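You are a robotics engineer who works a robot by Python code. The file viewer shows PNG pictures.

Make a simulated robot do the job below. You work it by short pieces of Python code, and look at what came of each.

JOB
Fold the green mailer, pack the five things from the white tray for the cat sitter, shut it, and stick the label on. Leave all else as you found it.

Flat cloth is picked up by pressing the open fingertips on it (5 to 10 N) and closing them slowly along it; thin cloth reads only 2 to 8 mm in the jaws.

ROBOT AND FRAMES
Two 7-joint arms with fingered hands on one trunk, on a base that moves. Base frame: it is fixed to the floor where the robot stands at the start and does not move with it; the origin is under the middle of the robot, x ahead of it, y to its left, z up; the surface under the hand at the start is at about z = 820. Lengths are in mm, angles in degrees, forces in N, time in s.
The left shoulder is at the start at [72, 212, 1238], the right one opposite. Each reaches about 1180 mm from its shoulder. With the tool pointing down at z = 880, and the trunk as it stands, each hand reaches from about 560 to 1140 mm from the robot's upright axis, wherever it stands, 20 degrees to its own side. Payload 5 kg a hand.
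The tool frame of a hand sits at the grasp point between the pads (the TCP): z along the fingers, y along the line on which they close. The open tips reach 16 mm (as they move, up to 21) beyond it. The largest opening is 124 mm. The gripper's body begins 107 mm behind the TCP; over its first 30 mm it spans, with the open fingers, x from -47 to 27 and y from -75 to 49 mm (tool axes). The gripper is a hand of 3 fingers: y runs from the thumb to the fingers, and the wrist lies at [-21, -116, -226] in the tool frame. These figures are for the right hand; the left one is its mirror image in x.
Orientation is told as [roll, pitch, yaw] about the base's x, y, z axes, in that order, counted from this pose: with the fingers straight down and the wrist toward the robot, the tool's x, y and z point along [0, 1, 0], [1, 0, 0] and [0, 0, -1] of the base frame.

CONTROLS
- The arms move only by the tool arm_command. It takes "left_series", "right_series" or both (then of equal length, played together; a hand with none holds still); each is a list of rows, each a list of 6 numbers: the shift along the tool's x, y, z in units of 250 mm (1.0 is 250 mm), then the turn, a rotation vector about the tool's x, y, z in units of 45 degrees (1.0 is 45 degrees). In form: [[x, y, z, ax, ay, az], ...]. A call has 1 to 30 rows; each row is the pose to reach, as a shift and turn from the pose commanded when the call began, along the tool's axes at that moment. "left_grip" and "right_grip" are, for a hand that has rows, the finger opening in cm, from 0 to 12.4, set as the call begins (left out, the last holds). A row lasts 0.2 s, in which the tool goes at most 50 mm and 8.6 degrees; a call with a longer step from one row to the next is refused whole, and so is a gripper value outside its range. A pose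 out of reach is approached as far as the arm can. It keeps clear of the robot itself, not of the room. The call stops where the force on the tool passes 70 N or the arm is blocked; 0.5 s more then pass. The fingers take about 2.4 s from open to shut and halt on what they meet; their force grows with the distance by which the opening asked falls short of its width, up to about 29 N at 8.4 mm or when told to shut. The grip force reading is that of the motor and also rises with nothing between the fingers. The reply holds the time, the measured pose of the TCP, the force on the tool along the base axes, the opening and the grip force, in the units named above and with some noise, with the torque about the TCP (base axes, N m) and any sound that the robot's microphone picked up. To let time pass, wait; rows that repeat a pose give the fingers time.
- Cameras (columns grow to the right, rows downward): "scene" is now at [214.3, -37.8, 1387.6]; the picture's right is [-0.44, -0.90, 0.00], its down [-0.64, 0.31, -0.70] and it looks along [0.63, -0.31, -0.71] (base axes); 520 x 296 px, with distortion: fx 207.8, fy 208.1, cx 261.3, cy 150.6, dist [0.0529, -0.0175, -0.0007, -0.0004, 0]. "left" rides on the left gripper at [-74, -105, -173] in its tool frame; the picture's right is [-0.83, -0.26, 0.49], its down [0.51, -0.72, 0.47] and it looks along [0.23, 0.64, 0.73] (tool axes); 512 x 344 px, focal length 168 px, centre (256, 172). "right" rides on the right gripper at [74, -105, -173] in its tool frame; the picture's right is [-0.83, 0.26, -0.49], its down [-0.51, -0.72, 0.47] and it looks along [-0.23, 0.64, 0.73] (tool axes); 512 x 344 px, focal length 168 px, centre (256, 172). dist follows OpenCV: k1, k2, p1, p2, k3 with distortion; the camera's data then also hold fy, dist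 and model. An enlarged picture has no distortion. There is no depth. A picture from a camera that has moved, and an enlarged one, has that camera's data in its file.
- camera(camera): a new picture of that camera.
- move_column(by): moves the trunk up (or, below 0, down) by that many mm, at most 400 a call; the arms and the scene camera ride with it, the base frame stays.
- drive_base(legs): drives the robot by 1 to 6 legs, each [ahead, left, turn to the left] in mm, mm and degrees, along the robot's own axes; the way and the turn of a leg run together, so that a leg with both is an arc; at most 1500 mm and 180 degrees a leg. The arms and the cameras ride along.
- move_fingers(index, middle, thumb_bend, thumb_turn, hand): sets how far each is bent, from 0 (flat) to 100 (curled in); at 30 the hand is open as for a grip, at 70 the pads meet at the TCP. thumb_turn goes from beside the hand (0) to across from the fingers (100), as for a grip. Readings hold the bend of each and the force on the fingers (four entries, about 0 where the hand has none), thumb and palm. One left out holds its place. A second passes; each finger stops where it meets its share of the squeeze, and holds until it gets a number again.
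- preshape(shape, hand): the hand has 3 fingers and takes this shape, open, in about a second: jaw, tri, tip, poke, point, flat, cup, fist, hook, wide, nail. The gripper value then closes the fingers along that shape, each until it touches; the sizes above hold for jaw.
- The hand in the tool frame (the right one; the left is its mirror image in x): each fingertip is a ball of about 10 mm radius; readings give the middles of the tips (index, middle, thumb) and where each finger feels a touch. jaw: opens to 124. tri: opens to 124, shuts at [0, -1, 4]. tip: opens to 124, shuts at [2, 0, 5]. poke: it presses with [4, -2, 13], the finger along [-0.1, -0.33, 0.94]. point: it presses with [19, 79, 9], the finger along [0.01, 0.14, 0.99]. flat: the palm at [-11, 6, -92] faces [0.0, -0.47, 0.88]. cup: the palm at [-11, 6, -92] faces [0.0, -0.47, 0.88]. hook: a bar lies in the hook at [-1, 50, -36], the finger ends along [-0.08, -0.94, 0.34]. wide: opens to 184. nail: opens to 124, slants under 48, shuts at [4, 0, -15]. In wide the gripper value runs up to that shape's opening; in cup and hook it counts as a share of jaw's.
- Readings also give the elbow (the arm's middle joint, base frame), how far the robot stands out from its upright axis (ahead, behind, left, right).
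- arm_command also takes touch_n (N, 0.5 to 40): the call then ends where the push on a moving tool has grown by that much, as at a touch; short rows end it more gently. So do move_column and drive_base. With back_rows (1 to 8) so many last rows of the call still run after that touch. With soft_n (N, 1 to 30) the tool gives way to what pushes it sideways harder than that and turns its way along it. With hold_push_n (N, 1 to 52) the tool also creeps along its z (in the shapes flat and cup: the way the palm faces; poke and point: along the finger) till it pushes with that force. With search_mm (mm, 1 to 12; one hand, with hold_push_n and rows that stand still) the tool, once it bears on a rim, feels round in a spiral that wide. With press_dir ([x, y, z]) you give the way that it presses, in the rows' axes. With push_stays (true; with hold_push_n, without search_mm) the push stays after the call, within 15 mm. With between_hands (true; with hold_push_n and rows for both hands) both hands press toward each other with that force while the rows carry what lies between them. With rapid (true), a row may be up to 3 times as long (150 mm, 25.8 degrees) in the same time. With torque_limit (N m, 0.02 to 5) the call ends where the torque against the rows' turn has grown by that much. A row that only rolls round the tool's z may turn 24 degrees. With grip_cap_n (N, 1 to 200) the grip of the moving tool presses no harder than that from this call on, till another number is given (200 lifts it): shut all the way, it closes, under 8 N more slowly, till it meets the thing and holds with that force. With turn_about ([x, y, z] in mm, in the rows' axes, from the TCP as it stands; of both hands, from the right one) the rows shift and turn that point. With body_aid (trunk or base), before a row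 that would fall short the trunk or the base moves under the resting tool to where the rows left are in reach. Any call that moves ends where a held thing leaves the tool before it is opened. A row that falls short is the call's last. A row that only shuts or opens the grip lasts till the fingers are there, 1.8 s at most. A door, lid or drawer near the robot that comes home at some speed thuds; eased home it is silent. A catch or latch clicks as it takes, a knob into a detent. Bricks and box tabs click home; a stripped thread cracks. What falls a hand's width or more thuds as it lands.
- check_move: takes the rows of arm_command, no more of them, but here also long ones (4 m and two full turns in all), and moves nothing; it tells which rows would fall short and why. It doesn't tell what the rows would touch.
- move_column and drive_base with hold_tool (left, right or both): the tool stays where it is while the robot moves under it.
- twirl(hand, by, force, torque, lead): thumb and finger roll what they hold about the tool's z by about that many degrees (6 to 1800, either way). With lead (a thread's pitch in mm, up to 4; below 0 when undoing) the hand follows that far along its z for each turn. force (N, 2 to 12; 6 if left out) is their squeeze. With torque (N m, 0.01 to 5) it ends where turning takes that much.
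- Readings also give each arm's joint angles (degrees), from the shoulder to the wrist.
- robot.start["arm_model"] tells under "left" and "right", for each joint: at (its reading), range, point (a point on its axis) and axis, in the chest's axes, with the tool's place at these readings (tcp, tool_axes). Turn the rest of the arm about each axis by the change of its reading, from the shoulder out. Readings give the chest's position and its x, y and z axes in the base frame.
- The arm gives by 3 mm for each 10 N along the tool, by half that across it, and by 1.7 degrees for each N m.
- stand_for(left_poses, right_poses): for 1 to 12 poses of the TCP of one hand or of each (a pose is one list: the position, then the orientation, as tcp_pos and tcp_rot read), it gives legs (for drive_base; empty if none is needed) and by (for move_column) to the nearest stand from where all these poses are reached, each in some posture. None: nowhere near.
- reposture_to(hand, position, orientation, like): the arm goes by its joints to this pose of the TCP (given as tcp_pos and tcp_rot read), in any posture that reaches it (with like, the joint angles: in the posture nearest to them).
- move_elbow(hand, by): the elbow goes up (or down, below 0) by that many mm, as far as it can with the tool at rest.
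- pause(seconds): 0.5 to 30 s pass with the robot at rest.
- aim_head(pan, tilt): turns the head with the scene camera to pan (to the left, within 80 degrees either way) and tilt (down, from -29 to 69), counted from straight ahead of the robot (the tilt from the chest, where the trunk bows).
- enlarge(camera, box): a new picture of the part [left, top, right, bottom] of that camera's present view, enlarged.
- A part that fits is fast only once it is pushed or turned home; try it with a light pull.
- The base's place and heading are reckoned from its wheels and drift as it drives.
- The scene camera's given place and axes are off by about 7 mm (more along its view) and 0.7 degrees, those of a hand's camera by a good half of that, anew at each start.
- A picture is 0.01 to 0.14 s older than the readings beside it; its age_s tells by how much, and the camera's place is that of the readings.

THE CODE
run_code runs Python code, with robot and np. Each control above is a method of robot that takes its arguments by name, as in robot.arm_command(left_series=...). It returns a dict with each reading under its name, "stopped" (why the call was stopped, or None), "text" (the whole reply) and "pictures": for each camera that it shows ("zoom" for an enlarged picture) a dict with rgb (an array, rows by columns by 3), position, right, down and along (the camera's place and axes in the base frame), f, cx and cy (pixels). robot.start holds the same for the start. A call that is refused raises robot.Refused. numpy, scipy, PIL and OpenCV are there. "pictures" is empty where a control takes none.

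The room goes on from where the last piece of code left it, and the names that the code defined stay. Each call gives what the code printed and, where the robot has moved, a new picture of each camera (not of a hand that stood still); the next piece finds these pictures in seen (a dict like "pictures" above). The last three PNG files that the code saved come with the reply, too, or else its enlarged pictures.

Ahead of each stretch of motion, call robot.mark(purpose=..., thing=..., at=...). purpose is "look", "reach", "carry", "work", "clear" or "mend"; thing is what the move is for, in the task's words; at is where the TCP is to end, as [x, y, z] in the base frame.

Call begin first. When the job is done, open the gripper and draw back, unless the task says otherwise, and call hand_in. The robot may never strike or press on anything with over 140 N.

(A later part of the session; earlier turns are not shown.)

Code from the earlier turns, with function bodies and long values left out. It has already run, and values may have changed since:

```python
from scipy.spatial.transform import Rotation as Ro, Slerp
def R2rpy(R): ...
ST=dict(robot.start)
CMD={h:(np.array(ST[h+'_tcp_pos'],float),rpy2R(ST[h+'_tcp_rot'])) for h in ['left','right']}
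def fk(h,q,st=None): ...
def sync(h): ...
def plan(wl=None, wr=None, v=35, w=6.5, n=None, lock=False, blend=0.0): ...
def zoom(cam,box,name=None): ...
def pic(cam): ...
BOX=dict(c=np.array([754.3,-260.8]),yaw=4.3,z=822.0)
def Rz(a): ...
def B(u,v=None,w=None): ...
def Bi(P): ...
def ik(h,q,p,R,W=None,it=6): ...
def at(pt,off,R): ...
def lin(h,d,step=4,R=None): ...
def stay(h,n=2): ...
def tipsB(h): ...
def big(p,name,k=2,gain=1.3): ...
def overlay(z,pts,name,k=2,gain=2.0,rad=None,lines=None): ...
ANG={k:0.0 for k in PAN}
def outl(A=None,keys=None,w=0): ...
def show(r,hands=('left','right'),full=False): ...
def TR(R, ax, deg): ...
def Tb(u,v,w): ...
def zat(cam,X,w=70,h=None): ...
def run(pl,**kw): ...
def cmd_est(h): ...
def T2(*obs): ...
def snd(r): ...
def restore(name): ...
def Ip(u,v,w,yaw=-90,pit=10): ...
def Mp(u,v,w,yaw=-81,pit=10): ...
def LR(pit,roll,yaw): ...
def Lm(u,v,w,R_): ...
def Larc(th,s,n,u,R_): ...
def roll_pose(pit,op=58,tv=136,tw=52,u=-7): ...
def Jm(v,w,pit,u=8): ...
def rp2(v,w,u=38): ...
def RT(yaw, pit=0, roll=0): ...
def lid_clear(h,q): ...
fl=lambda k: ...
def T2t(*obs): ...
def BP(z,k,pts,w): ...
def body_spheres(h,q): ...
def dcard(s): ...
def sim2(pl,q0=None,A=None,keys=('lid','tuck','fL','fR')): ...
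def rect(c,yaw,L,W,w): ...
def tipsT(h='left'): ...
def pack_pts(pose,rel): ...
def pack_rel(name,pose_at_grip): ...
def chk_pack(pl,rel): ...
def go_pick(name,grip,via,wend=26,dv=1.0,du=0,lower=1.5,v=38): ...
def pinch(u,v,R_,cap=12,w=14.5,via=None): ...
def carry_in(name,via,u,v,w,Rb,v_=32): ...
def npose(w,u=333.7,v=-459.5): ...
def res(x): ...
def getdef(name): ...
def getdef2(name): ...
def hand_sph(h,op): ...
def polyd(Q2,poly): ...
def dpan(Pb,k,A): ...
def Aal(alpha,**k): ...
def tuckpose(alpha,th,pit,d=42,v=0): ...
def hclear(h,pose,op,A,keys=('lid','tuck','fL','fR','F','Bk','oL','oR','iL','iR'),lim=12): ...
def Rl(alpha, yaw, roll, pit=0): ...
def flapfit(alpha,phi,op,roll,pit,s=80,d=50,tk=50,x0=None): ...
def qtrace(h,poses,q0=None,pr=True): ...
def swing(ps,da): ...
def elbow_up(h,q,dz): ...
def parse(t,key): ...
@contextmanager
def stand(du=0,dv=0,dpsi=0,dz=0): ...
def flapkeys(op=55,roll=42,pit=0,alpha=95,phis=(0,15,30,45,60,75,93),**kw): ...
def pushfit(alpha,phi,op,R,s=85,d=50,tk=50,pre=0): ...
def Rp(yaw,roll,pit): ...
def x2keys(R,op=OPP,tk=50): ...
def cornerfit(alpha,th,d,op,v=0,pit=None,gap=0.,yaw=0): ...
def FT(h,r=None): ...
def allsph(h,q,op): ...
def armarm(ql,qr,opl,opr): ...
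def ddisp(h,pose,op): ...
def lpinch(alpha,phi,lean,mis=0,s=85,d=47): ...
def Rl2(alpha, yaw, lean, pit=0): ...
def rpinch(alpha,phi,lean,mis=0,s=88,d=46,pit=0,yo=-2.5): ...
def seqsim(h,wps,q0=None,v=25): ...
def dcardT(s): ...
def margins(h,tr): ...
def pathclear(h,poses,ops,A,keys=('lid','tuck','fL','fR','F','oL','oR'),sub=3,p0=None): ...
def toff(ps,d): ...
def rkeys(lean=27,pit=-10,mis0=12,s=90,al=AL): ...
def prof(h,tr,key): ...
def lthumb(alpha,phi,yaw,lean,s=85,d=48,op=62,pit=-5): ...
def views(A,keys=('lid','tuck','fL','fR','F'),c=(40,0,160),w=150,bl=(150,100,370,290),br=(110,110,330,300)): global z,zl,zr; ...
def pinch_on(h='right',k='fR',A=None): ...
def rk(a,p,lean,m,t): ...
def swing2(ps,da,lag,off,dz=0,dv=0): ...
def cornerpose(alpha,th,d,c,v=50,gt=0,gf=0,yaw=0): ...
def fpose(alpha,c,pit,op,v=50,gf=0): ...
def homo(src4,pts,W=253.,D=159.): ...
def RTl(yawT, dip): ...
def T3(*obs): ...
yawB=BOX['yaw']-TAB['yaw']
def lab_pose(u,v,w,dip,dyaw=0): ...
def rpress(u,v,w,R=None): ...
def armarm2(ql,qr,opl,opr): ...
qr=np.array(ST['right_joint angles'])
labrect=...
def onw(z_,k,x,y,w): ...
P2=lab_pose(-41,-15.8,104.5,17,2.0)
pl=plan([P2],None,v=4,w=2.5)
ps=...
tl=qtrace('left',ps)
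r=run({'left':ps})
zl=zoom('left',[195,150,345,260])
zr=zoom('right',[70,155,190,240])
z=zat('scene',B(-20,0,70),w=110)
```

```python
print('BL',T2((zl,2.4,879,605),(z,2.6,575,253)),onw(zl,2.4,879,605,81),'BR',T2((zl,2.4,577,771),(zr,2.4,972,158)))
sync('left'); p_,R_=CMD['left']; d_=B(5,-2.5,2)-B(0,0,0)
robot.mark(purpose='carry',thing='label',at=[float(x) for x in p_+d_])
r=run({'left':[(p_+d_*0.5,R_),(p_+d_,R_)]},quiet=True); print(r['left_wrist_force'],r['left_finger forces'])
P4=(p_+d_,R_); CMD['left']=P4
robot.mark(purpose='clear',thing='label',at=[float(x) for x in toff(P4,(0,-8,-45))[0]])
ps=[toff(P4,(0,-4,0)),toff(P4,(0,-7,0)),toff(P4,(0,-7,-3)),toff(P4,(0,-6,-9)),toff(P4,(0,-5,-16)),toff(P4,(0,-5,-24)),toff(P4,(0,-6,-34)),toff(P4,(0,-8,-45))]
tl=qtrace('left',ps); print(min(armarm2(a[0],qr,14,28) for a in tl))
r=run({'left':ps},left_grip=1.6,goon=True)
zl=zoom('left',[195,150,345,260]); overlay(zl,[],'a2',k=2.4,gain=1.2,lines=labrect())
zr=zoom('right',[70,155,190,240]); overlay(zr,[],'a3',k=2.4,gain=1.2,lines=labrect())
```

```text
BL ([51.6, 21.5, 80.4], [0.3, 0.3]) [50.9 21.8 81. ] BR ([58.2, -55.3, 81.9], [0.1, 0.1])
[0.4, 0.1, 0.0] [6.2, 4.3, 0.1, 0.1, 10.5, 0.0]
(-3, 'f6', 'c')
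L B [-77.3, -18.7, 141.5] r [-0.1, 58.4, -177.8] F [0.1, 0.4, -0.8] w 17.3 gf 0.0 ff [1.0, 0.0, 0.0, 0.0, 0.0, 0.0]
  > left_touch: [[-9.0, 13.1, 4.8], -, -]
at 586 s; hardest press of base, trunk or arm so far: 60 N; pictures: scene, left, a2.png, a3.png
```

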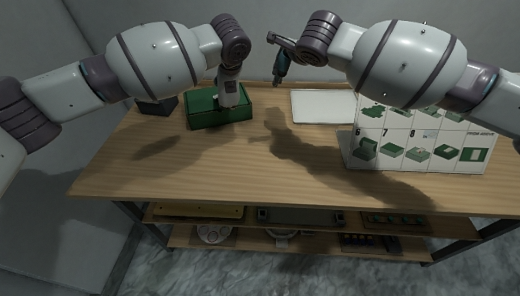

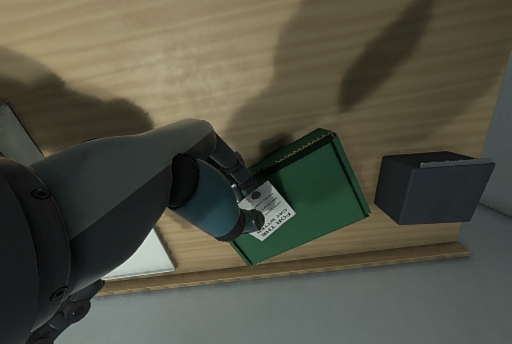

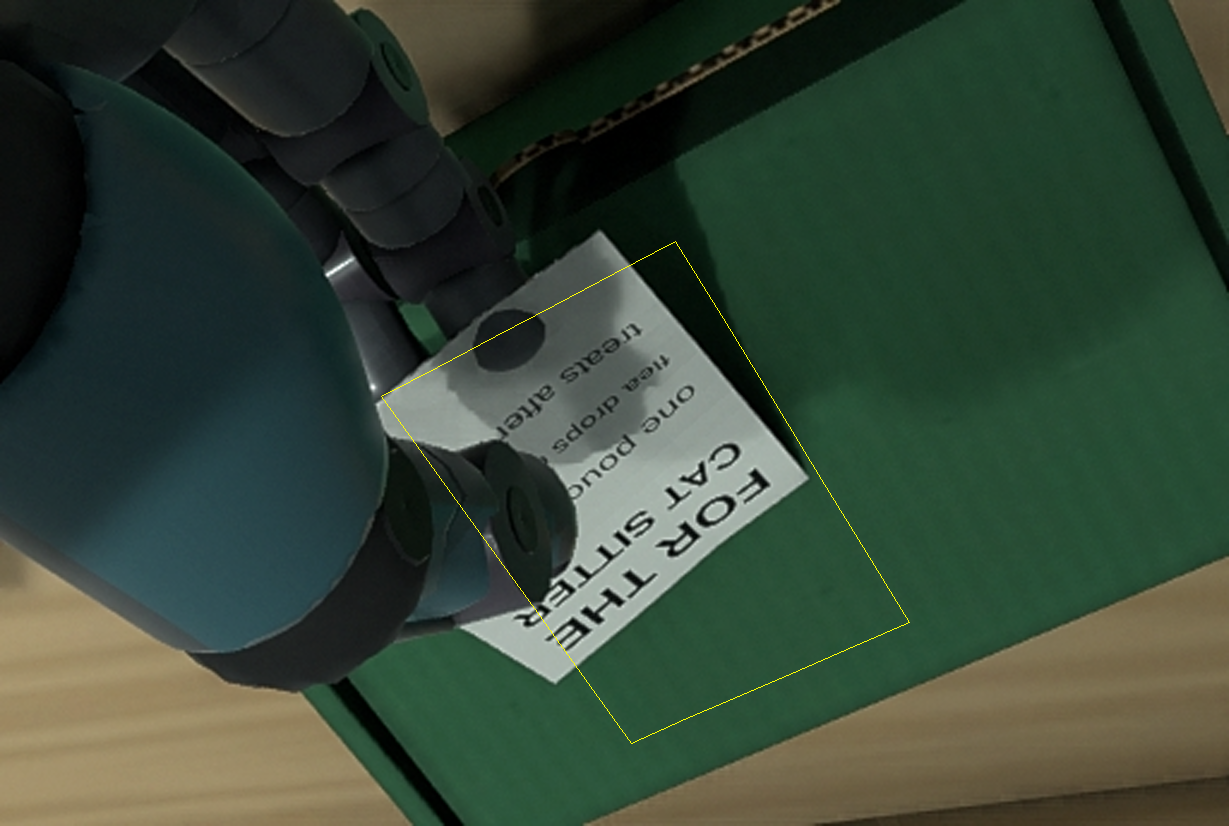

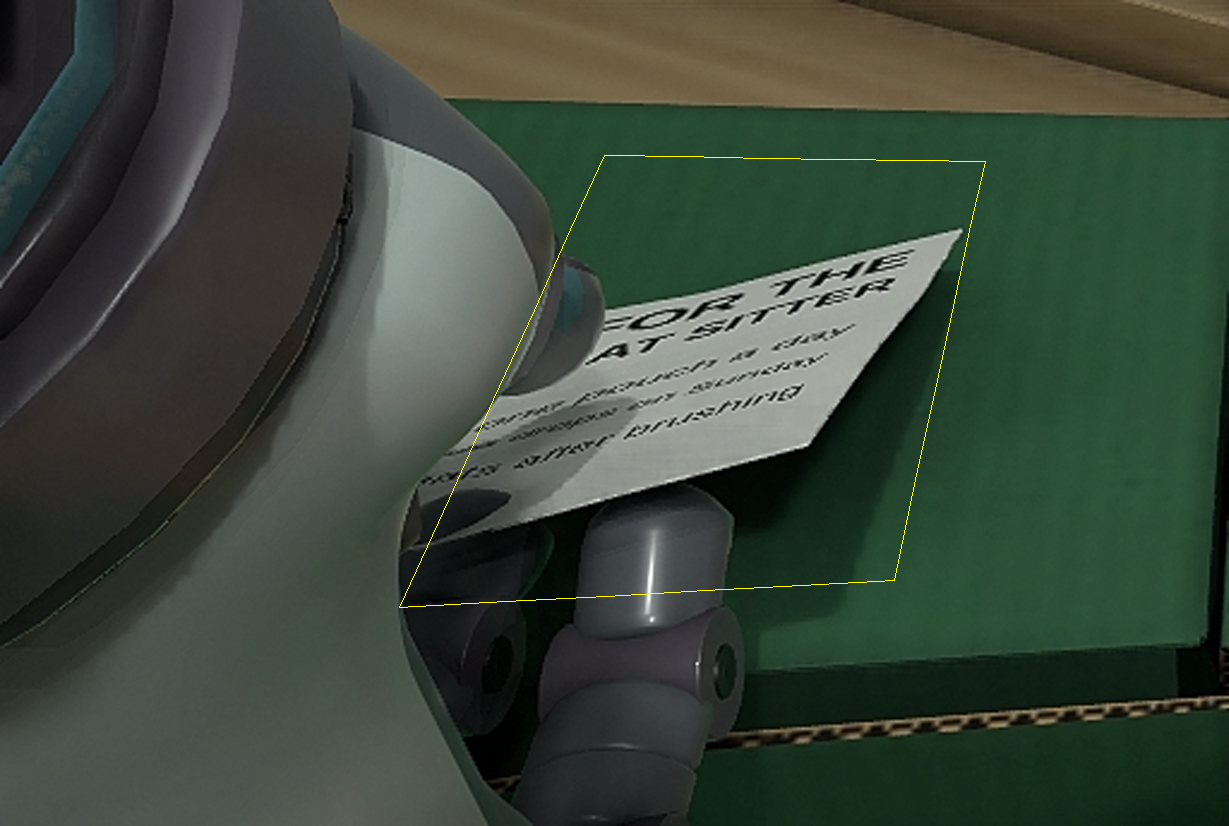

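```python
print('BR',T2((zl,2.4,555,684),(zr,2.4,962,230)),'BL',onw(zl,2.4,808,478,80),tipsB('left'))
for w in (120,125,130,135,140): print(w,'FL',onw(zl,2.4,600,231,w),'FR',onw(zr,2.4,808,445,w))
print('t',T2((zl,2.4,640,335),(zr,2.4,400,490)) if False else '', 'after r',T2((zl,2.4,505,428),(zr,2.4,612,440)))
# finer arm model: wrist as a short capsule along joint 6's axis
def allsph(h,q,op):
    p,R,pts=fk(h,q); N,Q=hand_sph(h,op); P=list(p+Q[:,:3]@R.T); r=list(Q[:,3]); el,wr=pts[3],pts[5]
    for t,rr in((0,82),(.2,70),(.4,80),(.55,92),(.7,80),(.85,58),(1,60)): P.append(el+(wr-el)*t); r.append(rr)
    a=np.cross(wr-el,p-wr+R@np.array([21 if h=='left' else -21,0,0])*1); a/=np.linalg.norm(a)
    for s_ in(-28,28): P.append(wr+a*s_); r.append(62)
    return np.array(P),np.array(r)
def armarm2(ql,qr,opl,opr):
    A_,ra=allsph('left',ql,opl); B_,rb=allsph('right',qr,opr); D=np.linalg.norm(A_[:,None]-B_[None],axis=-1)-ra[:,None]-rb[None]
    i,j=np.unravel_index(D.argmin(),D.shape); N=list(hand_sph('left',opl)[0])+['f%d'%k for k in range(9)]
    return round(D.min()),str(N[i]),str(N[j])
print('now',armarm2(np.array(ST['left_joint angles']),np.array(ST['right_joint angles']),16,28))
sync('left'); sync('right'); res_=[]
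qls={d:ik('left',ST['left_joint angles'],*lab_pose(-38,-18,w,d,2),it=30)[0] for d,w in((32,118),(20,126))}
for yaw in (-15,0,15):
  for roll in (35,45,55,65):
    for pit in (-10,0,10):
        R=Rp(yaw,roll,pit); tgt=rpress(44,-25,89,R); pr=plan(None,[rpress(-60,-200,190,R),rpress(35,-95,150,R),tgt],v=40,w=10)['right']
        t_=qtrace('right',pr); q=t_[-1][0]
        for eu in (0,100):
            q2=elbow_up('right',q,eu) if eu else q; m=margins('right',qtrace('right',[tgt],q2)); m0=margins('right',t_)
            res_.append((yaw,roll,pit,eu,[armarm2(ql_,q2,16,0) for ql_ in qls.values()],m['card'],m0['card'],m['q4'],m0['err']))
res_.sort(key=lambda x:-min(x[4][0][0]+10,x[5]) if x[-1]<1 and x[-2]>22 else 99)
for x in res_[:14]: print(x)
```

```text
BR ([23.3, -59.7, 91.4], [0.1, 0.1]) BL [ 9.6 15.8 80. ] [[-83.5 -10.6 122.9]
 [-81.6 -34.9 123.8]
 [-64.6 -18.3 156.9]]
120 FL [-84.6  14.  120. ] FR [-58.9 -51.5 120. ]
125 FL [-86.7  15.  125. ] FR [-63.  -53.1 125. ]
130 FL [-88.7  15.9 130. ] FR [-67.1 -54.8 130. ]
135 FL [-90.8  16.9 135. ] FR [-71.2 -56.4 135. ]
140 FL [-92.8  17.9 140. ] FR [-75.3 -58.  140. ]
t  after r ([-57.3, -22.5, 119.6], [0.9, 0.9])
now (-2, 'f7', 'c')
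(0, 65, 0, 0, [(21, 't0', 't'), (18, 'm0', 't')], 67, -64, 26, 0)
(0, 65, 0, 100, [(21, 't0', 't'), (18, 'm0', 't')], 62, -64, 26, 0)
(15, 45, -10, 0, [(17, 't0', 't'), (15, 'm0', 't')], 77, -25, 32, 0)
(15, 45, -10, 100, [(17, 't0', 't'), (16, 'm0', 't')], 79, -25, 32, 0)
(-15, 65, 10, 0, [(16, 't0', 't'), (16, 'm0', 't')], 56, -54, 37, 0)
(-15, 65, 10, 100, [(16, 't0', 't'), (17, 'm0', 't')], 53, -54, 37, 0)
(0, 55, 0, 100, [(16, 't0', 't'), (17, 'm0', 't')], 70, -40, 34, 0)
(0, 55, 0, 0, [(15, 't0', 't'), (17, 'm0', 't')], 69, -40, 33, 0)
(15, 35, -10, 0, [(12, 't0', 't'), (12, 'm0', 't')], 84, -1, 40, 0)
(15, 35, -10, 100, [(12, 't0', 't'), (12, 'm0', 't')], 94, -1, 40, 0)
(-15, 55, 10, 0, [(11, 't0', 't'), (14, 't0', 't')], 68, -27, 40, 0)
(-15, 55, 10, 100, [(11, 't0', 't'), (14, 't0', 't')], 72, -27, 40, 0)
(0, 65, -10, 0, [(11, 'm0', 't'), (6, 'm0', 't')], 46, -52, 45, 0)
(0, 65, -10, 100, [(11, 'm0', 't'), (6, 'm0', 't')], 41, -52, 45, 0)
at 586 s; hardest press of base, trunk or arm so far: 60 N; pictures: none, as the robot has not moved
```

```python
sync('left'); sync('right'); ATT=np.array([-9,13,4.8])
def att_pose(u,v,w,dip,roll,dyaw=2.):
    R=TR(RTl(yawB+dyaw,dip),'z',roll); return (at(B(u,v,w),ATT,R),R)
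print('attach now',Bi(CMD['left'][0]+CMD['left'][1]@ATT).round(1))
for sgn in(1,-1):
    p=att_pose(-39,-8,116,32,12*sgn); print(sgn,'middle tip',Bi(p[0]+p[1]@[15,17,4.7]).round(0),'index',Bi(p[0]+p[1]@[-8.5,17,4.7]).round(0),'knuckle',Bi(p[0]+p[1]@[15,57,-30]).round(0),'dip joint',Bi(p[0]+p[1]@[15,40,-10]).round(0))
RPR=Rp(10,38,-8)
for roll_sign in (1,-1):
    p=att_pose(-39,-8,116,32,12*roll_sign)
    if Bi(p[0]+p[1]@[15,17,4.7])[2]<Bi(p[0]+p[1]@[-8.5,17,4.7])[2]: RS=roll_sign
print(RS)
wl=[att_pose(-72,-9,143,32,3*RS),att_pose(-48,-8,146,32,11*RS),att_pose(-40,-8,136,32,12*RS),att_pose(-39,-8,120,33,12*RS)]
sR=Slerp([0,1],Ro.from_matrix([CMD['right'][1],RPR]))
wr=[rpress(-20,-165,215,sR(0.35).as_matrix()),rpress(35,-85,175,sR(0.8).as_matrix()),rpress(45,-35,125)]
pl=plan(wl,wr,v=18,w=4,blend=1); tl=qtrace('left',pl['left']); tr=qtrace('right',pl['right'])
print(len(tl),margins('left',tl),margins('right',tr)); print([armarm2(a[0],b[0],16,10) for a,b in zip(tl,tr)])
q2=ik('right',tr[-1][0],*rpress(45,-25,88))[0]; print(armarm2(tl[-1][0],q2,16,0),margins('right',qtrace('right',[rpress(45,-25,88)],q2)))
```

```text
attach now [-80.3  -9.8 127.9]
1 middle tip [-43. -31. 109.] index [-41.  -8. 113.] knuckle [-93. -24.  94.] dip joint [-68. -27.  97.]
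-1 middle tip [-38. -32. 117.] index [-41.  -9. 113.] knuckle [-88. -42. 102.] dip joint [-62. -38. 106.]
1
17 {'card': 286, 'wall': 260, 'table': 250, 'err': 0, 'q4': 83, 'q6': 95, 'q7': 115, 'q6min': 91} {'card': 52, 'wall': 716, 'table': 195, 'err': 0, 'q4': 43, 'q6': 60, 'q7': 79, 'q6min': 42}
[(-8, 'f7', 'c'), (-12, 'f7', 'c'), (-13, 'f7', 'c'), (-13, 'f7', 'c'), (-10, 'f7', 'c'), (-10, 'f6', 'c'), (-11, 'f8', 'c'), (-14, 'f8', 'c'), (-17, 'f8', 'c'), (-19, 'f8', 'c'), (-20, 'f8', 'c'), (-18, 'f8', 'c'), (-15, 'f8', 'c'), (-15, 'f8', 'c'), (-13, 'f8', 'c'), (-9, 'f8', 'c'), (-4, 'f8', 'c')]
(7, 't0', 't') {'card': 84, 'wall': 706, 'table': 167, 'err': 0, 'q4': 41, 'q6': 42, 'q7': 4, 'q6min': 42}
at 586 s; hardest press of base, trunk or arm so far: 60 N; pictures: none, as the robot has not moved
```

```python
print('left wrist',Bi(fk('left',ST['left_joint angles'])[2][5]).round(0),Bi(fk('left',tl[-1][0])[2][5]).round(0),'right cam',Bi(CMD['right'][0]+CMD['right'][1]@[74,-105,-173]).round(0),Bi(rpress(45,-25,88)[0]+RPR@[74,-105,-173]).round(0))
wl=[att_pose(-70,-9,139,31,3),att_pose(-48,-8,140,29,11),att_pose(-40,-8,130,29,12),att_pose(-40,-8,118,30,12)]
rng=np.random.default_rng(1); best=[]
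RPR=Rp(12,42,-6); sR=Slerp([0,1],Ro.from_matrix([CMD['right'][1],RPR]))
for it in range(40):
    a=(rng.uniform(-60,20),rng.uniform(-235,-195),rng.uniform(190,260),rng.uniform(0.05,0.4)); b=(rng.uniform(35,65),rng.uniform(-170,-100),rng.uniform(140,210),rng.uniform(0.45,0.9))
    wr=[rpress(*a[:3],sR(a[3]).as_matrix()),rpress(*b[:3],sR(b[3]).as_matrix()),rpress(47,-42,120)]
    pl=plan(wl,wr,v=28,w=6,blend=1); tl=qtrace('left',pl['left']); tr=qtrace('right',pl['right']); m=margins('right',tr)
    aa=[armarm2(x[0],y[0],16,10)[0] for x,y in zip(tl,tr)]
    best.append((min(min(aa[1:])+15,m['card'],m['q4'],100-50*m['err']),np.round(a,2),np.round(b,2),aa,m))
best.sort(key=lambda x:-x[0])
for x in best[:4]: print(x)
```

```text
left wrist [-207.  -45.  361.] [-165.  -69.  346.] right cam [-255. -131.  365.] [-86. -77. 269.]
(26, array([-1.6030e+01, -2.3390e+02,  2.4275e+02,  2.4000e-01]), array([  44.89, -114.81,  161.22,    0.65]), [5, 18, 36, 46, 48, 40, 30, 22, 18, 15, 16, 18, 11], {'card': 38, 'wall': 732, 'table': 192, 'err': 0, 'q4': 32, 'q6': 58, 'q7': 77, 'q6min': 43})
(26, array([ -51.53, -209.67,  216.63,    0.3 ]), array([  54.62, -139.81,  200.71,    0.73]), [6, 20, 34, 38, 39, 44, 50, 48, 39, 30, 24, 11], {'card': 38, 'wall': 732, 'table': 193, 'err': 0, 'q4': 32, 'q6': 56, 'q7': 75, 'q6min': 44})
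(26, array([ -37.3 , -222.43,  211.91,    0.25]), array([  64.15, -115.77,  195.38,    0.79]), [4, 16, 30, 38, 37, 36, 38, 43, 47, 40, 30, 20, 11], {'card': 39, 'wall': 732, 'table': 193, 'err': 0, 'q4': 32, 'q6': 57, 'q7': 76, 'q6min': 44})
(26, array([-5.8650e+01, -2.2286e+02,  2.5993e+02,  1.4000e-01]), array([  60.47, -127.6 ,  196.42,    0.73]), [4, 16, 30, 34, 33, 30, 30, 34, 41, 43, 36, 28, 22, 11], {'card': 46, 'wall': 732, 'table': 192, 'err': 0, 'q4': 32, 'q6': 60, 'q7': 78, 'q6min': 46})
at 586 s; hardest press of base, trunk or arm so far: 60 N; pictures: none, as the robot has not moved
```

```python
wr=[rpress(-51,-210,217,sR(0.3).as_matrix()),rpress(55,-140,200,sR(0.73).as_matrix()),rpress(50,-68,128)]
pl=plan(wl,wr,v=26,w=5.5,blend=1); tl=qtrace('left',pl['left']); tr=qtrace('right',pl['right']); print(len(tl),[armarm2(x[0],y[0],16,10)[0] for x,y in zip(tl,tr)],margins('right',tr))
print([Bi(p[0]+p[1]@[15,57,-30]).round(0).tolist() for p in pl['left'][-3:]],[Bi(p[0]+p[1]@[-9,57,-30]).round(0).tolist() for p in pl['left'][-3:]])
robot.mark(purpose='mend',thing='label',at=[float(x) for x in wl[-1][0]])
r=run(pl,right_grip=0.6,goon=True)
zl=zoom('left',[185,140,345,260]); overlay(zl,[],'a2',k=2.4,gain=1.2,lines=labrect())
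zr=zat('right',B(5,-20,85),w=220); overlay(zr,[],'a3',k=2.4,gain=1.2,lines=labrect())
```

```text
12 [5, 17, 30, 37, 36, 39, 46, 51, 47, 41, 37, 26] {'card': 38, 'wall': 756, 'table': 202, 'err': 0, 'q4': 29, 'q6': 57, 'q7': 75, 'q6min': 44}
[[-95.0, -24.0, 105.0], [-94.0, -24.0, 100.0], [-94.0, -24.0, 94.0]] [[-93.0, -1.0, 110.0], [-92.0, -1.0, 104.0], [-92.0, -1.0, 98.0]]
L B [-39.0, -20.3, 129.8] r [-19.7, 57.9, 159.0] F [-0.7, 0.1, 0.5] w 16.1 gf 0.0 ff [1.0, 0.0, 0.0, 0.0, 0.0, 0.1]
R B [37.0, -63.0, 140.9] r [41.9, -4.7, 7.8] F [0.7, -0.3, 1.2] w 6.2 gf 0.2 ff [0.1, 0.1, 0.0, 0.1, 0.1, 0.0]
  > left_touch: [[-9.6, 12.3, 4.8], -, -]
at 589 s; hardest press of base, trunk or arm so far: 60 N; pictures: scene, right, left, a2.png, a3.png
```

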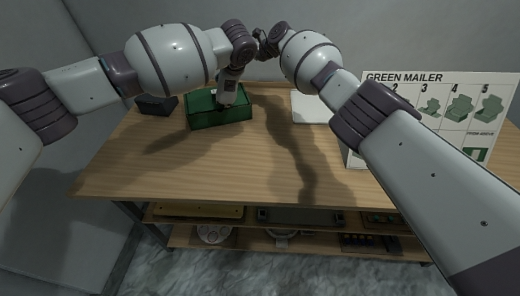

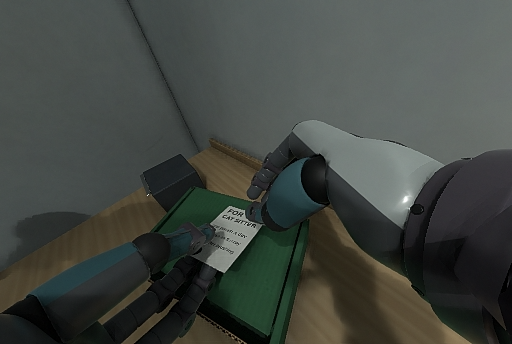

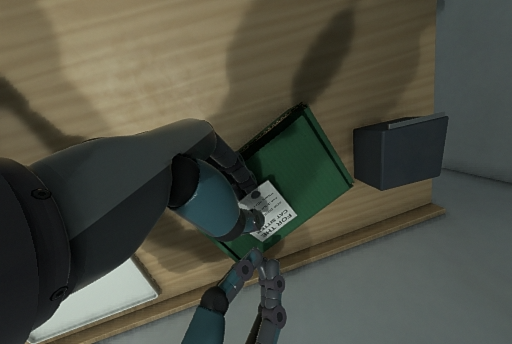

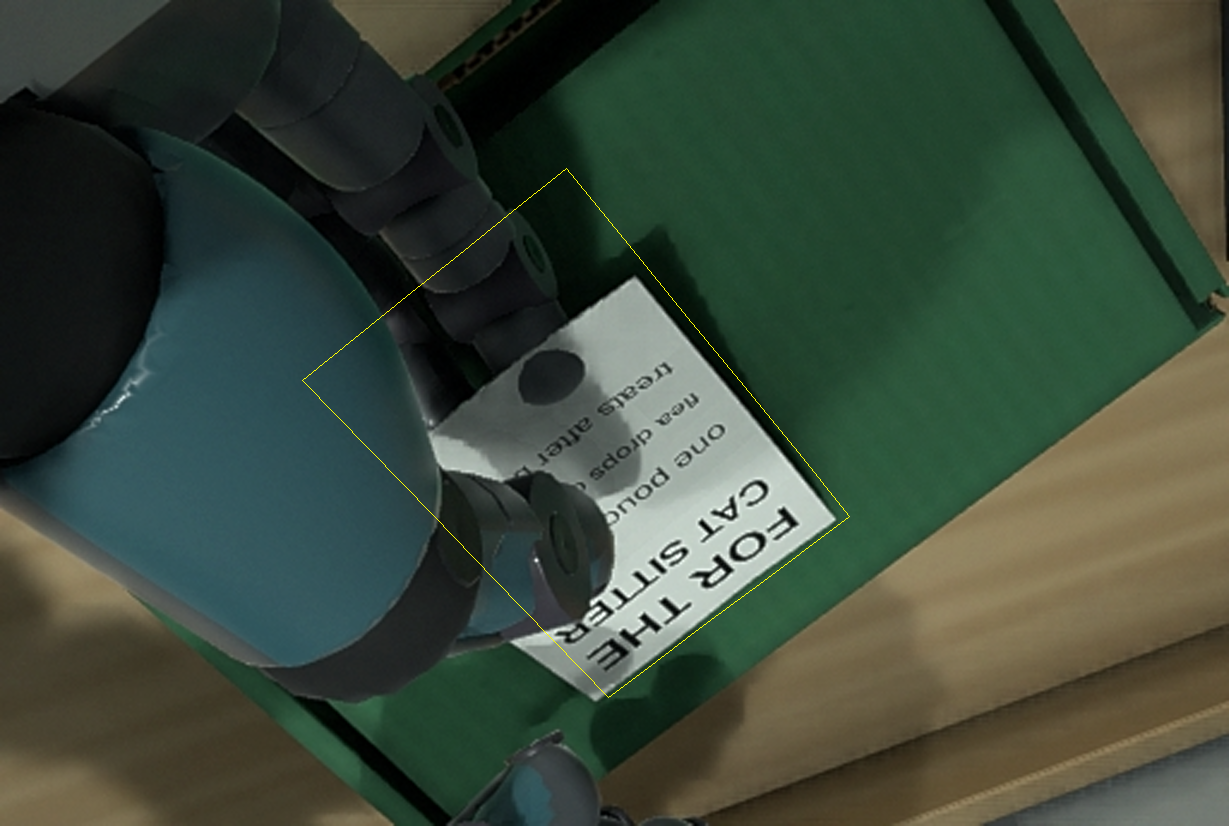

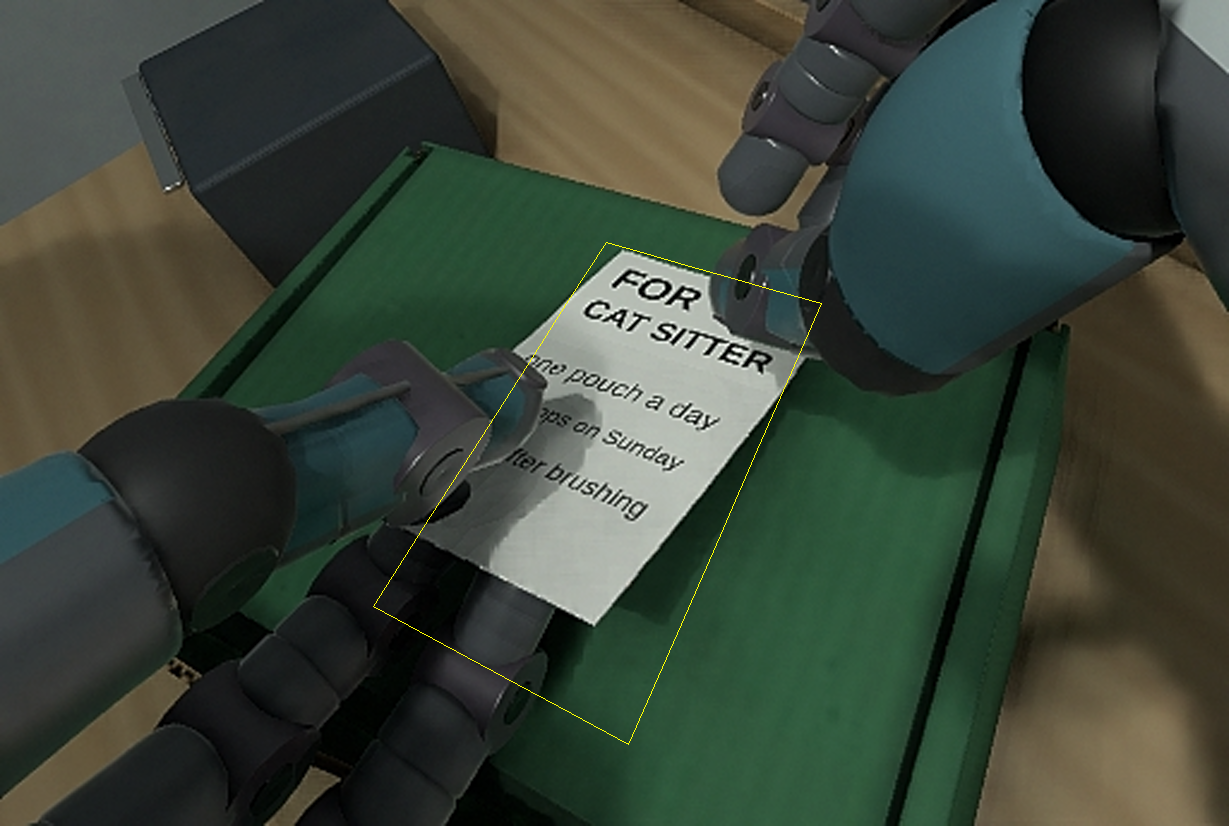

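```python
print('BL',T2((zl,2.4,835,519),(zr,2.4,624,251)),'BR',onw(zl,2.4,597,701,81),'FL',onw(zl,2.4,636,277,122),'FR',onw(zr,2.4,595,625,122))
sync('left'); sync('right')
wl=[(CMD['left'][0]+B(1.5,2.5,-3)-B(0,0,0),CMD['left'][1])]
tipM=np.array(ST['right_fingertips'][1],float); print(tipM)
wr=[rpress(47,-30,108),rpress(46,-22,96)]
pl=plan(wl,wr,v=13,w=5); robot.mark(purpose='work',thing='label',at=[float(x) for x in rpress(46,-22,86)[0]])
r=run(pl,quiet=True); print(r['left_wrist_force'],r['right_wrist_force'],tipsB('right'))
r=run(plan(None,[rpress(46,-22,80)],v=3),touch_n=8); print(tipsB('right'),snd(r)); show(r,('left',))
zl=zoom('left',[185,140,345,260]); overlay(zl,[],'a2',k=2.4,gain=1.2,lines=labrect())
zr=zat('right',B(5,-20,85),w=220); overlay(zr,[],'a3',k=2.4,gain=1.2,lines=labrect())
```

```text
BL ([60.6, 14.5, 74.4], [0.2, 0.2]) BR [ 56.5 -60.7  81. ] FL [-44.7  17.5 122. ] FR [-46.4 -59.  122. ]
[-16.2  13.5   5. ]
[0.6, -0.2, 0.2] [-0.1, -0.3, 0.1] [[ 41.6  -3.  114.1]
 [ 47.2 -21.   97.1]
 [ 18.9 -13.8 107.9]]
STOPPED: stopped in row 6 (right hand): the force on the tool changed by as much as was asked; the commanded pose now lies on the row's line, as far along as the tool got
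R B [30.6, -15.0, 103.9] r [42.4, -4.5, 8.2] F [-0.4, -0.7, 3.2] w 6.4 gf 0.3 ff [0.1, 3.0, 0.0, 0.0, 0.0, 0.1]
  > left_touch: [[-9.3, 12.3, 6.3], -, -]
  > right_touch: [-, [-20.9, 8.2, 14.8], -]
[[ 40.6  -3.5 107.4]
 [ 45.  -21.   91.1]
 [ 17.9 -14.4 101. ]] []
STOPPED: stopped in row 6 (right hand): the force on the tool changed by as much as was asked; the commanded pose now lies on the row's line, as far along as the tool got
L B [-36.9, -17.2, 128.2] r [-19.6, 57.6, 159.1] F [0.8, 0.0, -0.6] w 17.3 gf 0.2 ff [0.4, 0.0, 0.1, 0.0, 0.0, 0.0]
  > left_touch: [[-9.3, 12.3, 6.3], -, -]
  > right_touch: [-, [-20.9, 8.2, 14.8], -]
at 593 s; hardest press of base, trunk or arm so far: 60 N; pictures: scene, right, left, a2.png, a3.png
```

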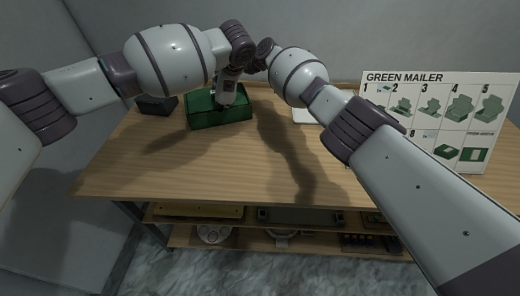

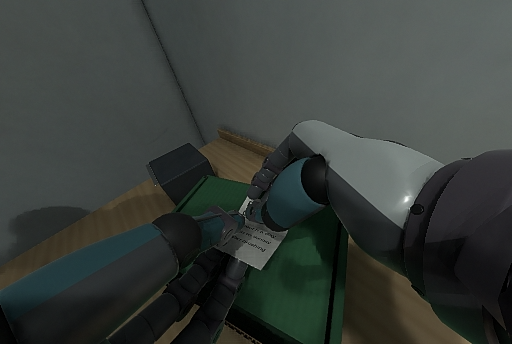

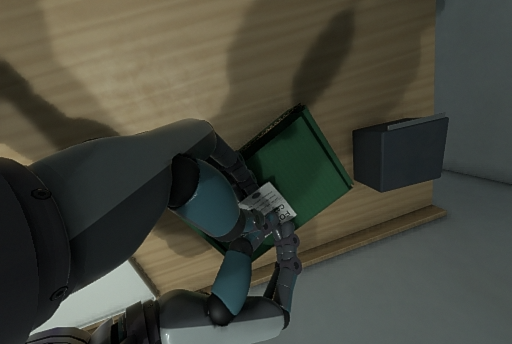

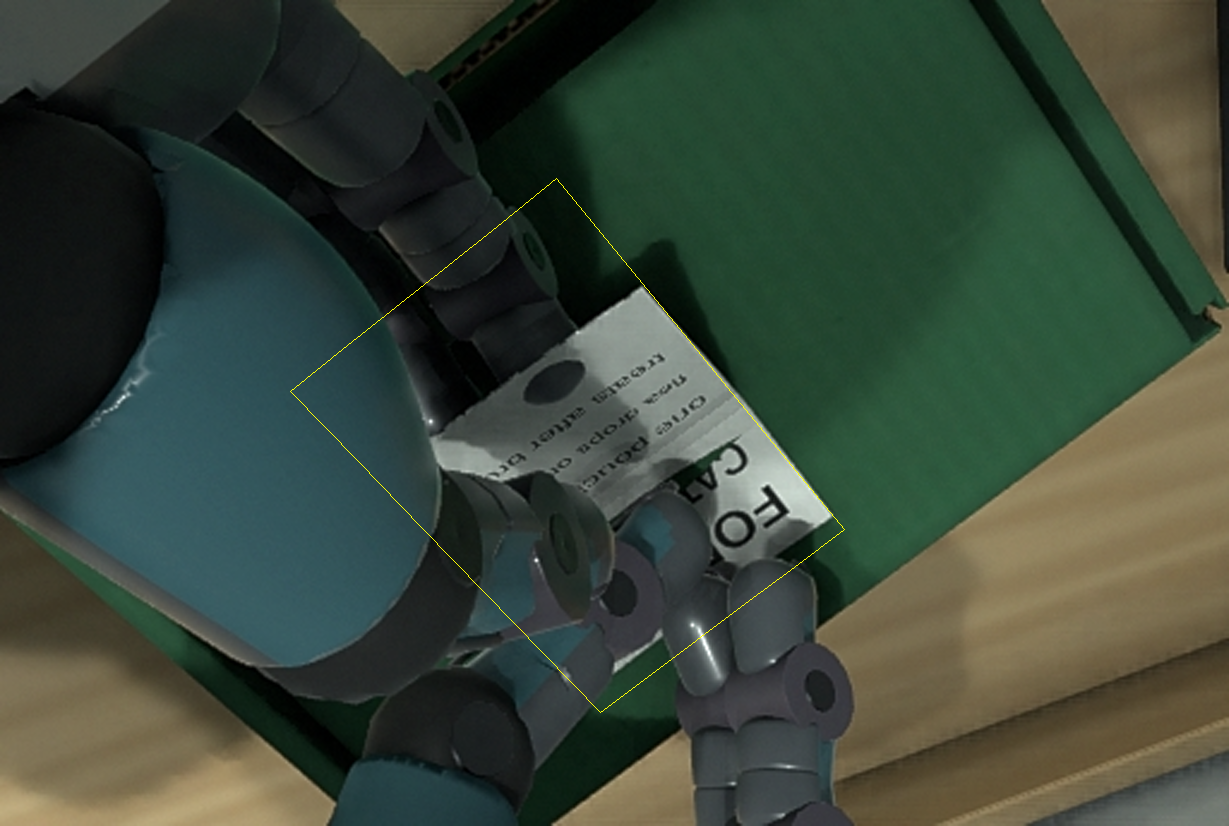

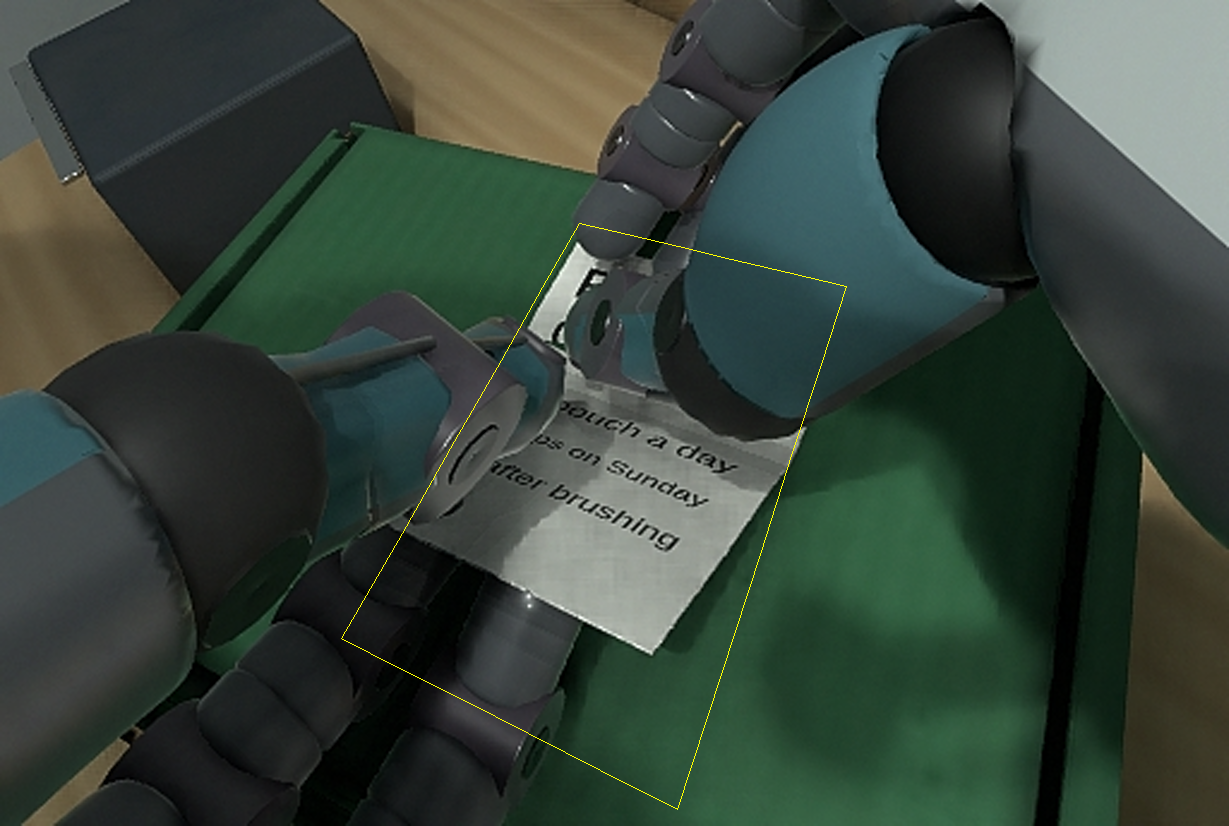

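```python
CMD['right']=cmd_est('right'); p_,R_=CMD['right']
r=run({'right':[(p_-[0,0,2],R_),(p_-[0,0,4],R_)]},quiet=True); print(r['right_wrist_force'],tipsB('right')[1])
sync('left'); p_,R_=CMD['left']
robot.mark(purpose='clear',thing='label',at=[float(x) for x in p_+B(-34,0,0)-B(0,0,0)])
pl=lin('left',(-34,0,0),step=4); tl=qtrace('left',pl['left']); print([armarm2(x[0],np.array(ST['right_joint angles']),16,6)[0] for x in tl])
r=run(pl,touch_n=7,goon=True); show(r,('right',)); print(snd(r))
zl=zoom('left',[185,140,345,260]); overlay(zl,[],'a2',k=2.4,gain=1.2,lines=labrect())
zr=zat('right',B(5,-20,85),w=220); overlay(zr,[],'a3',k=2.4,gain=1.2,lines=labrect())
```

```text
[0.1, -0.8, 8.2] [ 45.6 -22.1  90.9]
[7, 7, 8, 8, 7, 6, 5, 4, 3]
L B [-70.8, -16.1, 129.7] r [-19.6, 57.6, 159.1] F [0.5, -0.1, 0.3] w 16.3 gf 0.1 ff [0.1, 0.1, 0.0, 0.1, 0.0, 0.0]
  > right_touch: [-, [-20.5, 8.1, 14.6], -]
R B [30.3, -15.2, 103.8] r [42.3, -4.6, 8.1] F [-1.8, -1.0, 8.3] w 6.3 gf 0.0 ff [0.1, 8.2, 0.0, 0.0, 0.1, 0.1]
  > right_touch: [-, [-20.5, 8.1, 14.6], -]
[]
at 597 s; hardest press of base, trunk or arm so far: 60 N; pictures: scene, left, a2.png, a3.png
```

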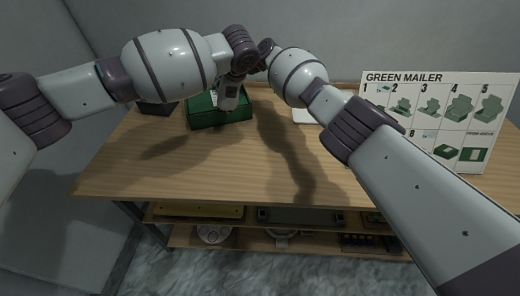

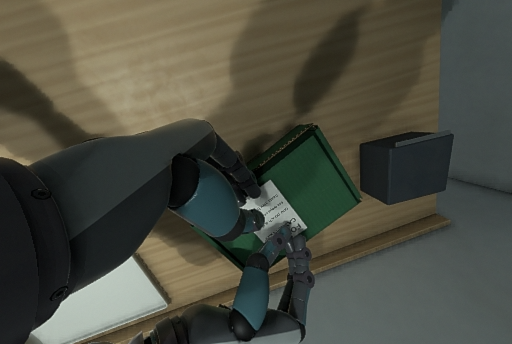

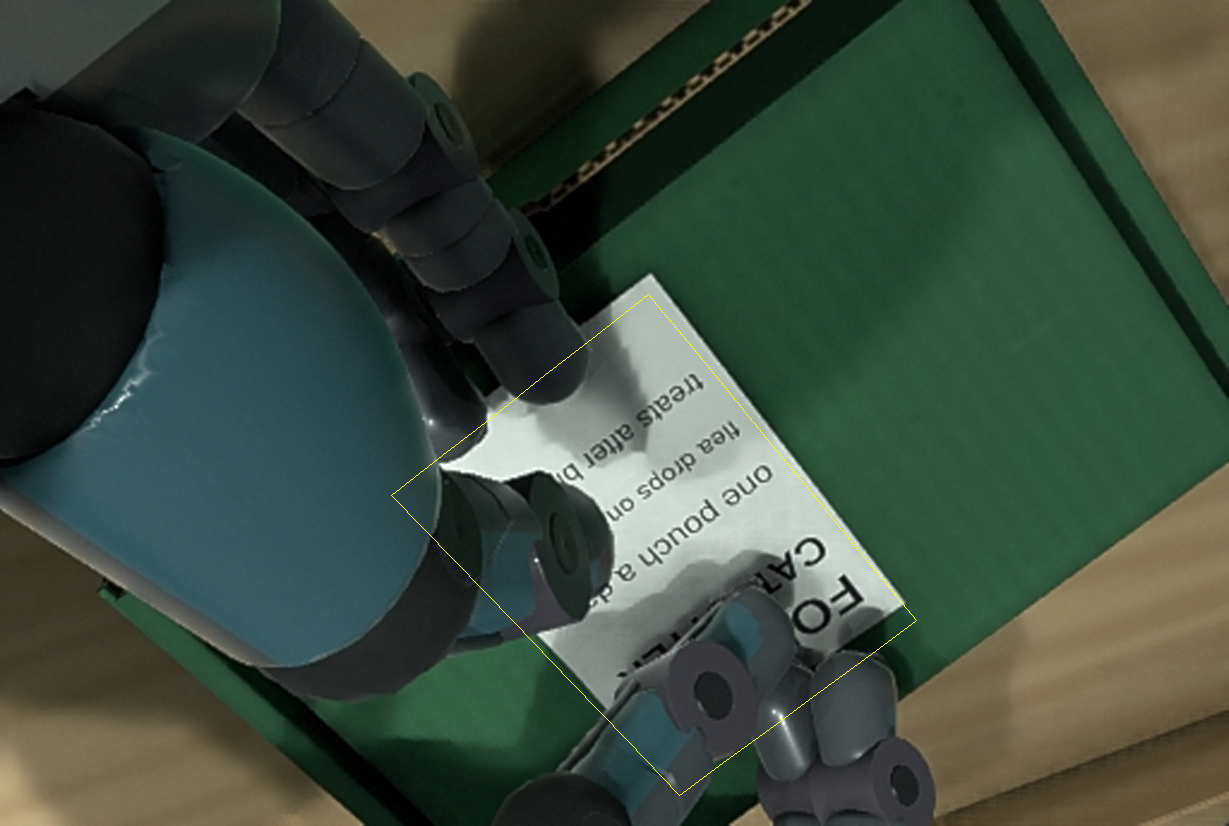

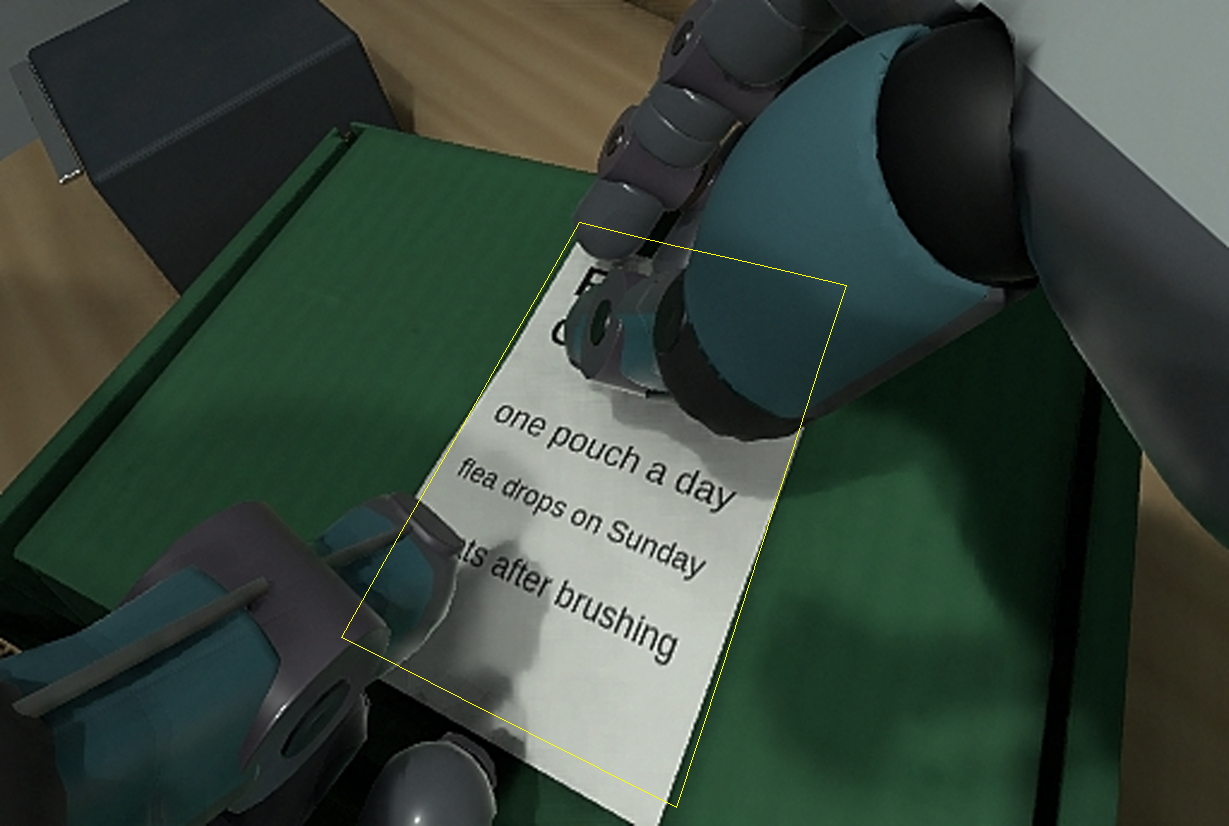

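```python
print('FL',onw(zl,2.4,652,273,77),'BL',onw(zl,2.4,905,603,81))
sync('left'); CMD['right']=cmd_est('right'); OPD=50
def dab(u,w,v=-19,pit=6,roll=0):
    R=Rp(0,roll,pit); return (at(B(u,v,w),(-3.5,OPD/2+9.5,4.7),R),R)
pL,RL=CMD['left']; pR,RR_=CMD['right']
wl=[(pL+B(-25,25,8)-B(0,0,0),RL),(B(-135,130,170),RTl(10,28)),(Tb(-30,240,215),RTl(0,22))]
sR=Slerp([0,1],Ro.from_matrix([RR_,dab(36,100)[1]]))
tM=np.array([-15.5,OPD/2+9.5,4.7])
wr=[(pR+B(-3,0,14)-B(0,0,0),RR_),(pR+B(-12,-2,22)-B(0,0,0),sR(0.15).as_matrix()),dab(37,104)]
N_=14
pl=plan(wl,None,n=N_,blend=1); 
plr=[wr[0]]*1+[(wr[0][0]*(1-t)+wr[1][0]*t,sR(0.15*t).as_matrix()) for t in(0.25,0.5,0.75,1)]
CMD['right']=wr[1]; plr+=plan(None,[wr[2]],n=N_-len(plr))['right']; CMD['right']=(pR,RR_); pl['right']=plr
tl=qtrace('left',pl['left']); tr=qtrace('right',pl['right'])
ops=np.minimum(6+10*np.arange(1,N_+1),OPD)
print([armarm2(x[0],y[0],o+10,o)[0] for x,y,o in zip(tl,tr,ops)],margins('left',tl),margins('right',tr))
print(pathclear('right',pl['right'][1:],ops[1:],ANG,keys=('lid',),p0=pl['right'][0]),pathclear('left',pl['left'],np.minimum(16+10*np.arange(1,N_+1),90),ANG,keys=('lid','F','oL')))
print([round(float(np.degrees(Ro.from_matrix(a[1].T@b[1]).magnitude())),1) for a,b in zip(plr[:-1],plr[1:])])
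```

```text
FL [-60.2  21.9  77. ] BL [51.1 18.8 81. ]
[19, 36, 61, 87, 107, 124, 135, 141, 145, 147, 149, 151, 153, 155] {'card': 287, 'wall': 39, 'table': 244, 'err': 0, 'q4': 94, 'q6': 96, 'q7': 127, 'q6min': 73} {'card': 85, 'wall': 568, 'table': 173, 'err': 0, 'q4': 36, 'q6': 61, 'q7': 34, 'q6min': 49}
{'lid': (17.6, 'm0', 0)} {'lid': (26.7, 'm0', 0), 'F': (19.9, 'm', 0)}
[1.7, 1.7, 1.7, 1.7, 4.2, 4.2, 4.2, 4.2, 4.2, 4.2, 4.2, 4.2, 4.2]
at 597 s; hardest press of base, trunk or arm so far: 60 N; pictures: none, as the robot has not moved
```

```python
import inspect
print(type(pl), {k:(np.array(v).shape if hasattr(v,'__len__') else v) for k,v in pl.items()} if isinstance(pl,dict) else len(pl))
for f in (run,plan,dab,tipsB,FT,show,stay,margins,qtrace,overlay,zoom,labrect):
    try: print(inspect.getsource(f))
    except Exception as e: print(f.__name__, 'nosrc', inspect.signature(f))
```

```text
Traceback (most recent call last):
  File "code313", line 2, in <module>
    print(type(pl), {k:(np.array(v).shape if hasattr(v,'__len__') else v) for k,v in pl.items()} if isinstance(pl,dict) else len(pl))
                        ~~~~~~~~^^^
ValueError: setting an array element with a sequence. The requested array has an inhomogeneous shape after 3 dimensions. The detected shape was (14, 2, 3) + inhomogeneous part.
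at 597 s; hardest press of base, trunk or arm so far: 60 N; pictures: none, as the robot has not moved
```

```python
show(ST)
for i in range(14):
    (p,R),(p2,R2)=pl['left'][i],pl['right'][i]
    print(i,'L',Bi(p).round(0),'R',Bi(p2).round(0),R2rpy(Rz(-BOX['yaw'])@R2).round(0))
print('CMD',Bi(CMD['left'][0]).round(1),Bi(CMD['right'][0]).round(1))
print(tipsB('right'),tipsB('left'))
z=zoom('scene',[125,70,265,150]); overlay(z,[],'a',k=2.6,gain=1.2,lines=labrect()+outl(keys=['lid'],w=-2.5))
big(pic('right'),'b',k=2); big(pic('left'),'c',k=2)
```

```text
L B [-70.8, -16.1, 129.7] r [-19.6, 57.6, 159.1] F [0.5, -0.1, 0.3] w 16.3 gf 0.1 ff [0.1, 0.1, 0.0, 0.1, 0.0, 0.0]
R B [30.3, -15.2, 103.8] r [42.3, -4.6, 8.1] F [-1.8, -1.0, 8.3] w 6.3 gf 0.0 ff [0.1, 8.2, 0.0, 0.0, 0.1, 0.1]
  > right_touch: [-, [-20.5, 8.1, 14.6], -]
0 L [-84.  -2. 134.] R [ 28. -15. 116.] [42. -5.  8.]
1 L [-96.  14. 139.] R [ 25. -15. 118.] [41. -4.  8.]
2 L [-103.   32.  144.] R [ 23. -16. 120.] [39. -4.  8.]
3 L [-109.   51.  149.] R [ 21. -16. 122.] [38. -3.  8.]
4 L [-116.   70.  154.] R [ 19. -17. 124.] [36. -3.  7.]
5 L [-122.   89.  159.] R [ 17. -16. 123.] [32. -2.  7.]
6 L [-128.  108.  164.] R [ 15. -16. 121.] [28. -0.  6.]
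7 L [-134.  127.  170.] R [ 13. -16. 120.] [24.  1.  6.]
8 L [-140.  145.  177.] R [ 12. -16. 119.] [20.  2.  5.]
9 L [-146.  163.  184.] R [ 10. -16. 117.] [16.  3.  4.]
10 L [-152.  181.  192.] R [  8. -16. 116.] [12.  4.  3.]
11 L [-158.  199.  200.] R [  7. -16. 115.] [8. 5. 2.]
12 L [-164.  217.  207.] R [  5. -16. 114.] [4. 5. 1.]
13 L [-170.  235.  215.] R [  3. -16. 112.] [-0.  6.  0.]
CMD [-70.8 -16.1 129.7] [ 30.6 -14.5 101.9]
[[ 40.3  -3.7 107.3]
 [ 43.9 -20.8  91.1]
 [ 17.6 -14.6 100.9]] [[-74.6  -3.3 113.5]
 [-76.5 -28.2 109.4]
 [-58.6 -19.9 145. ]]
at 597 s; hardest press of base, trunk or arm so far: 60 N; pictures: a.png, b.png, c.png
```

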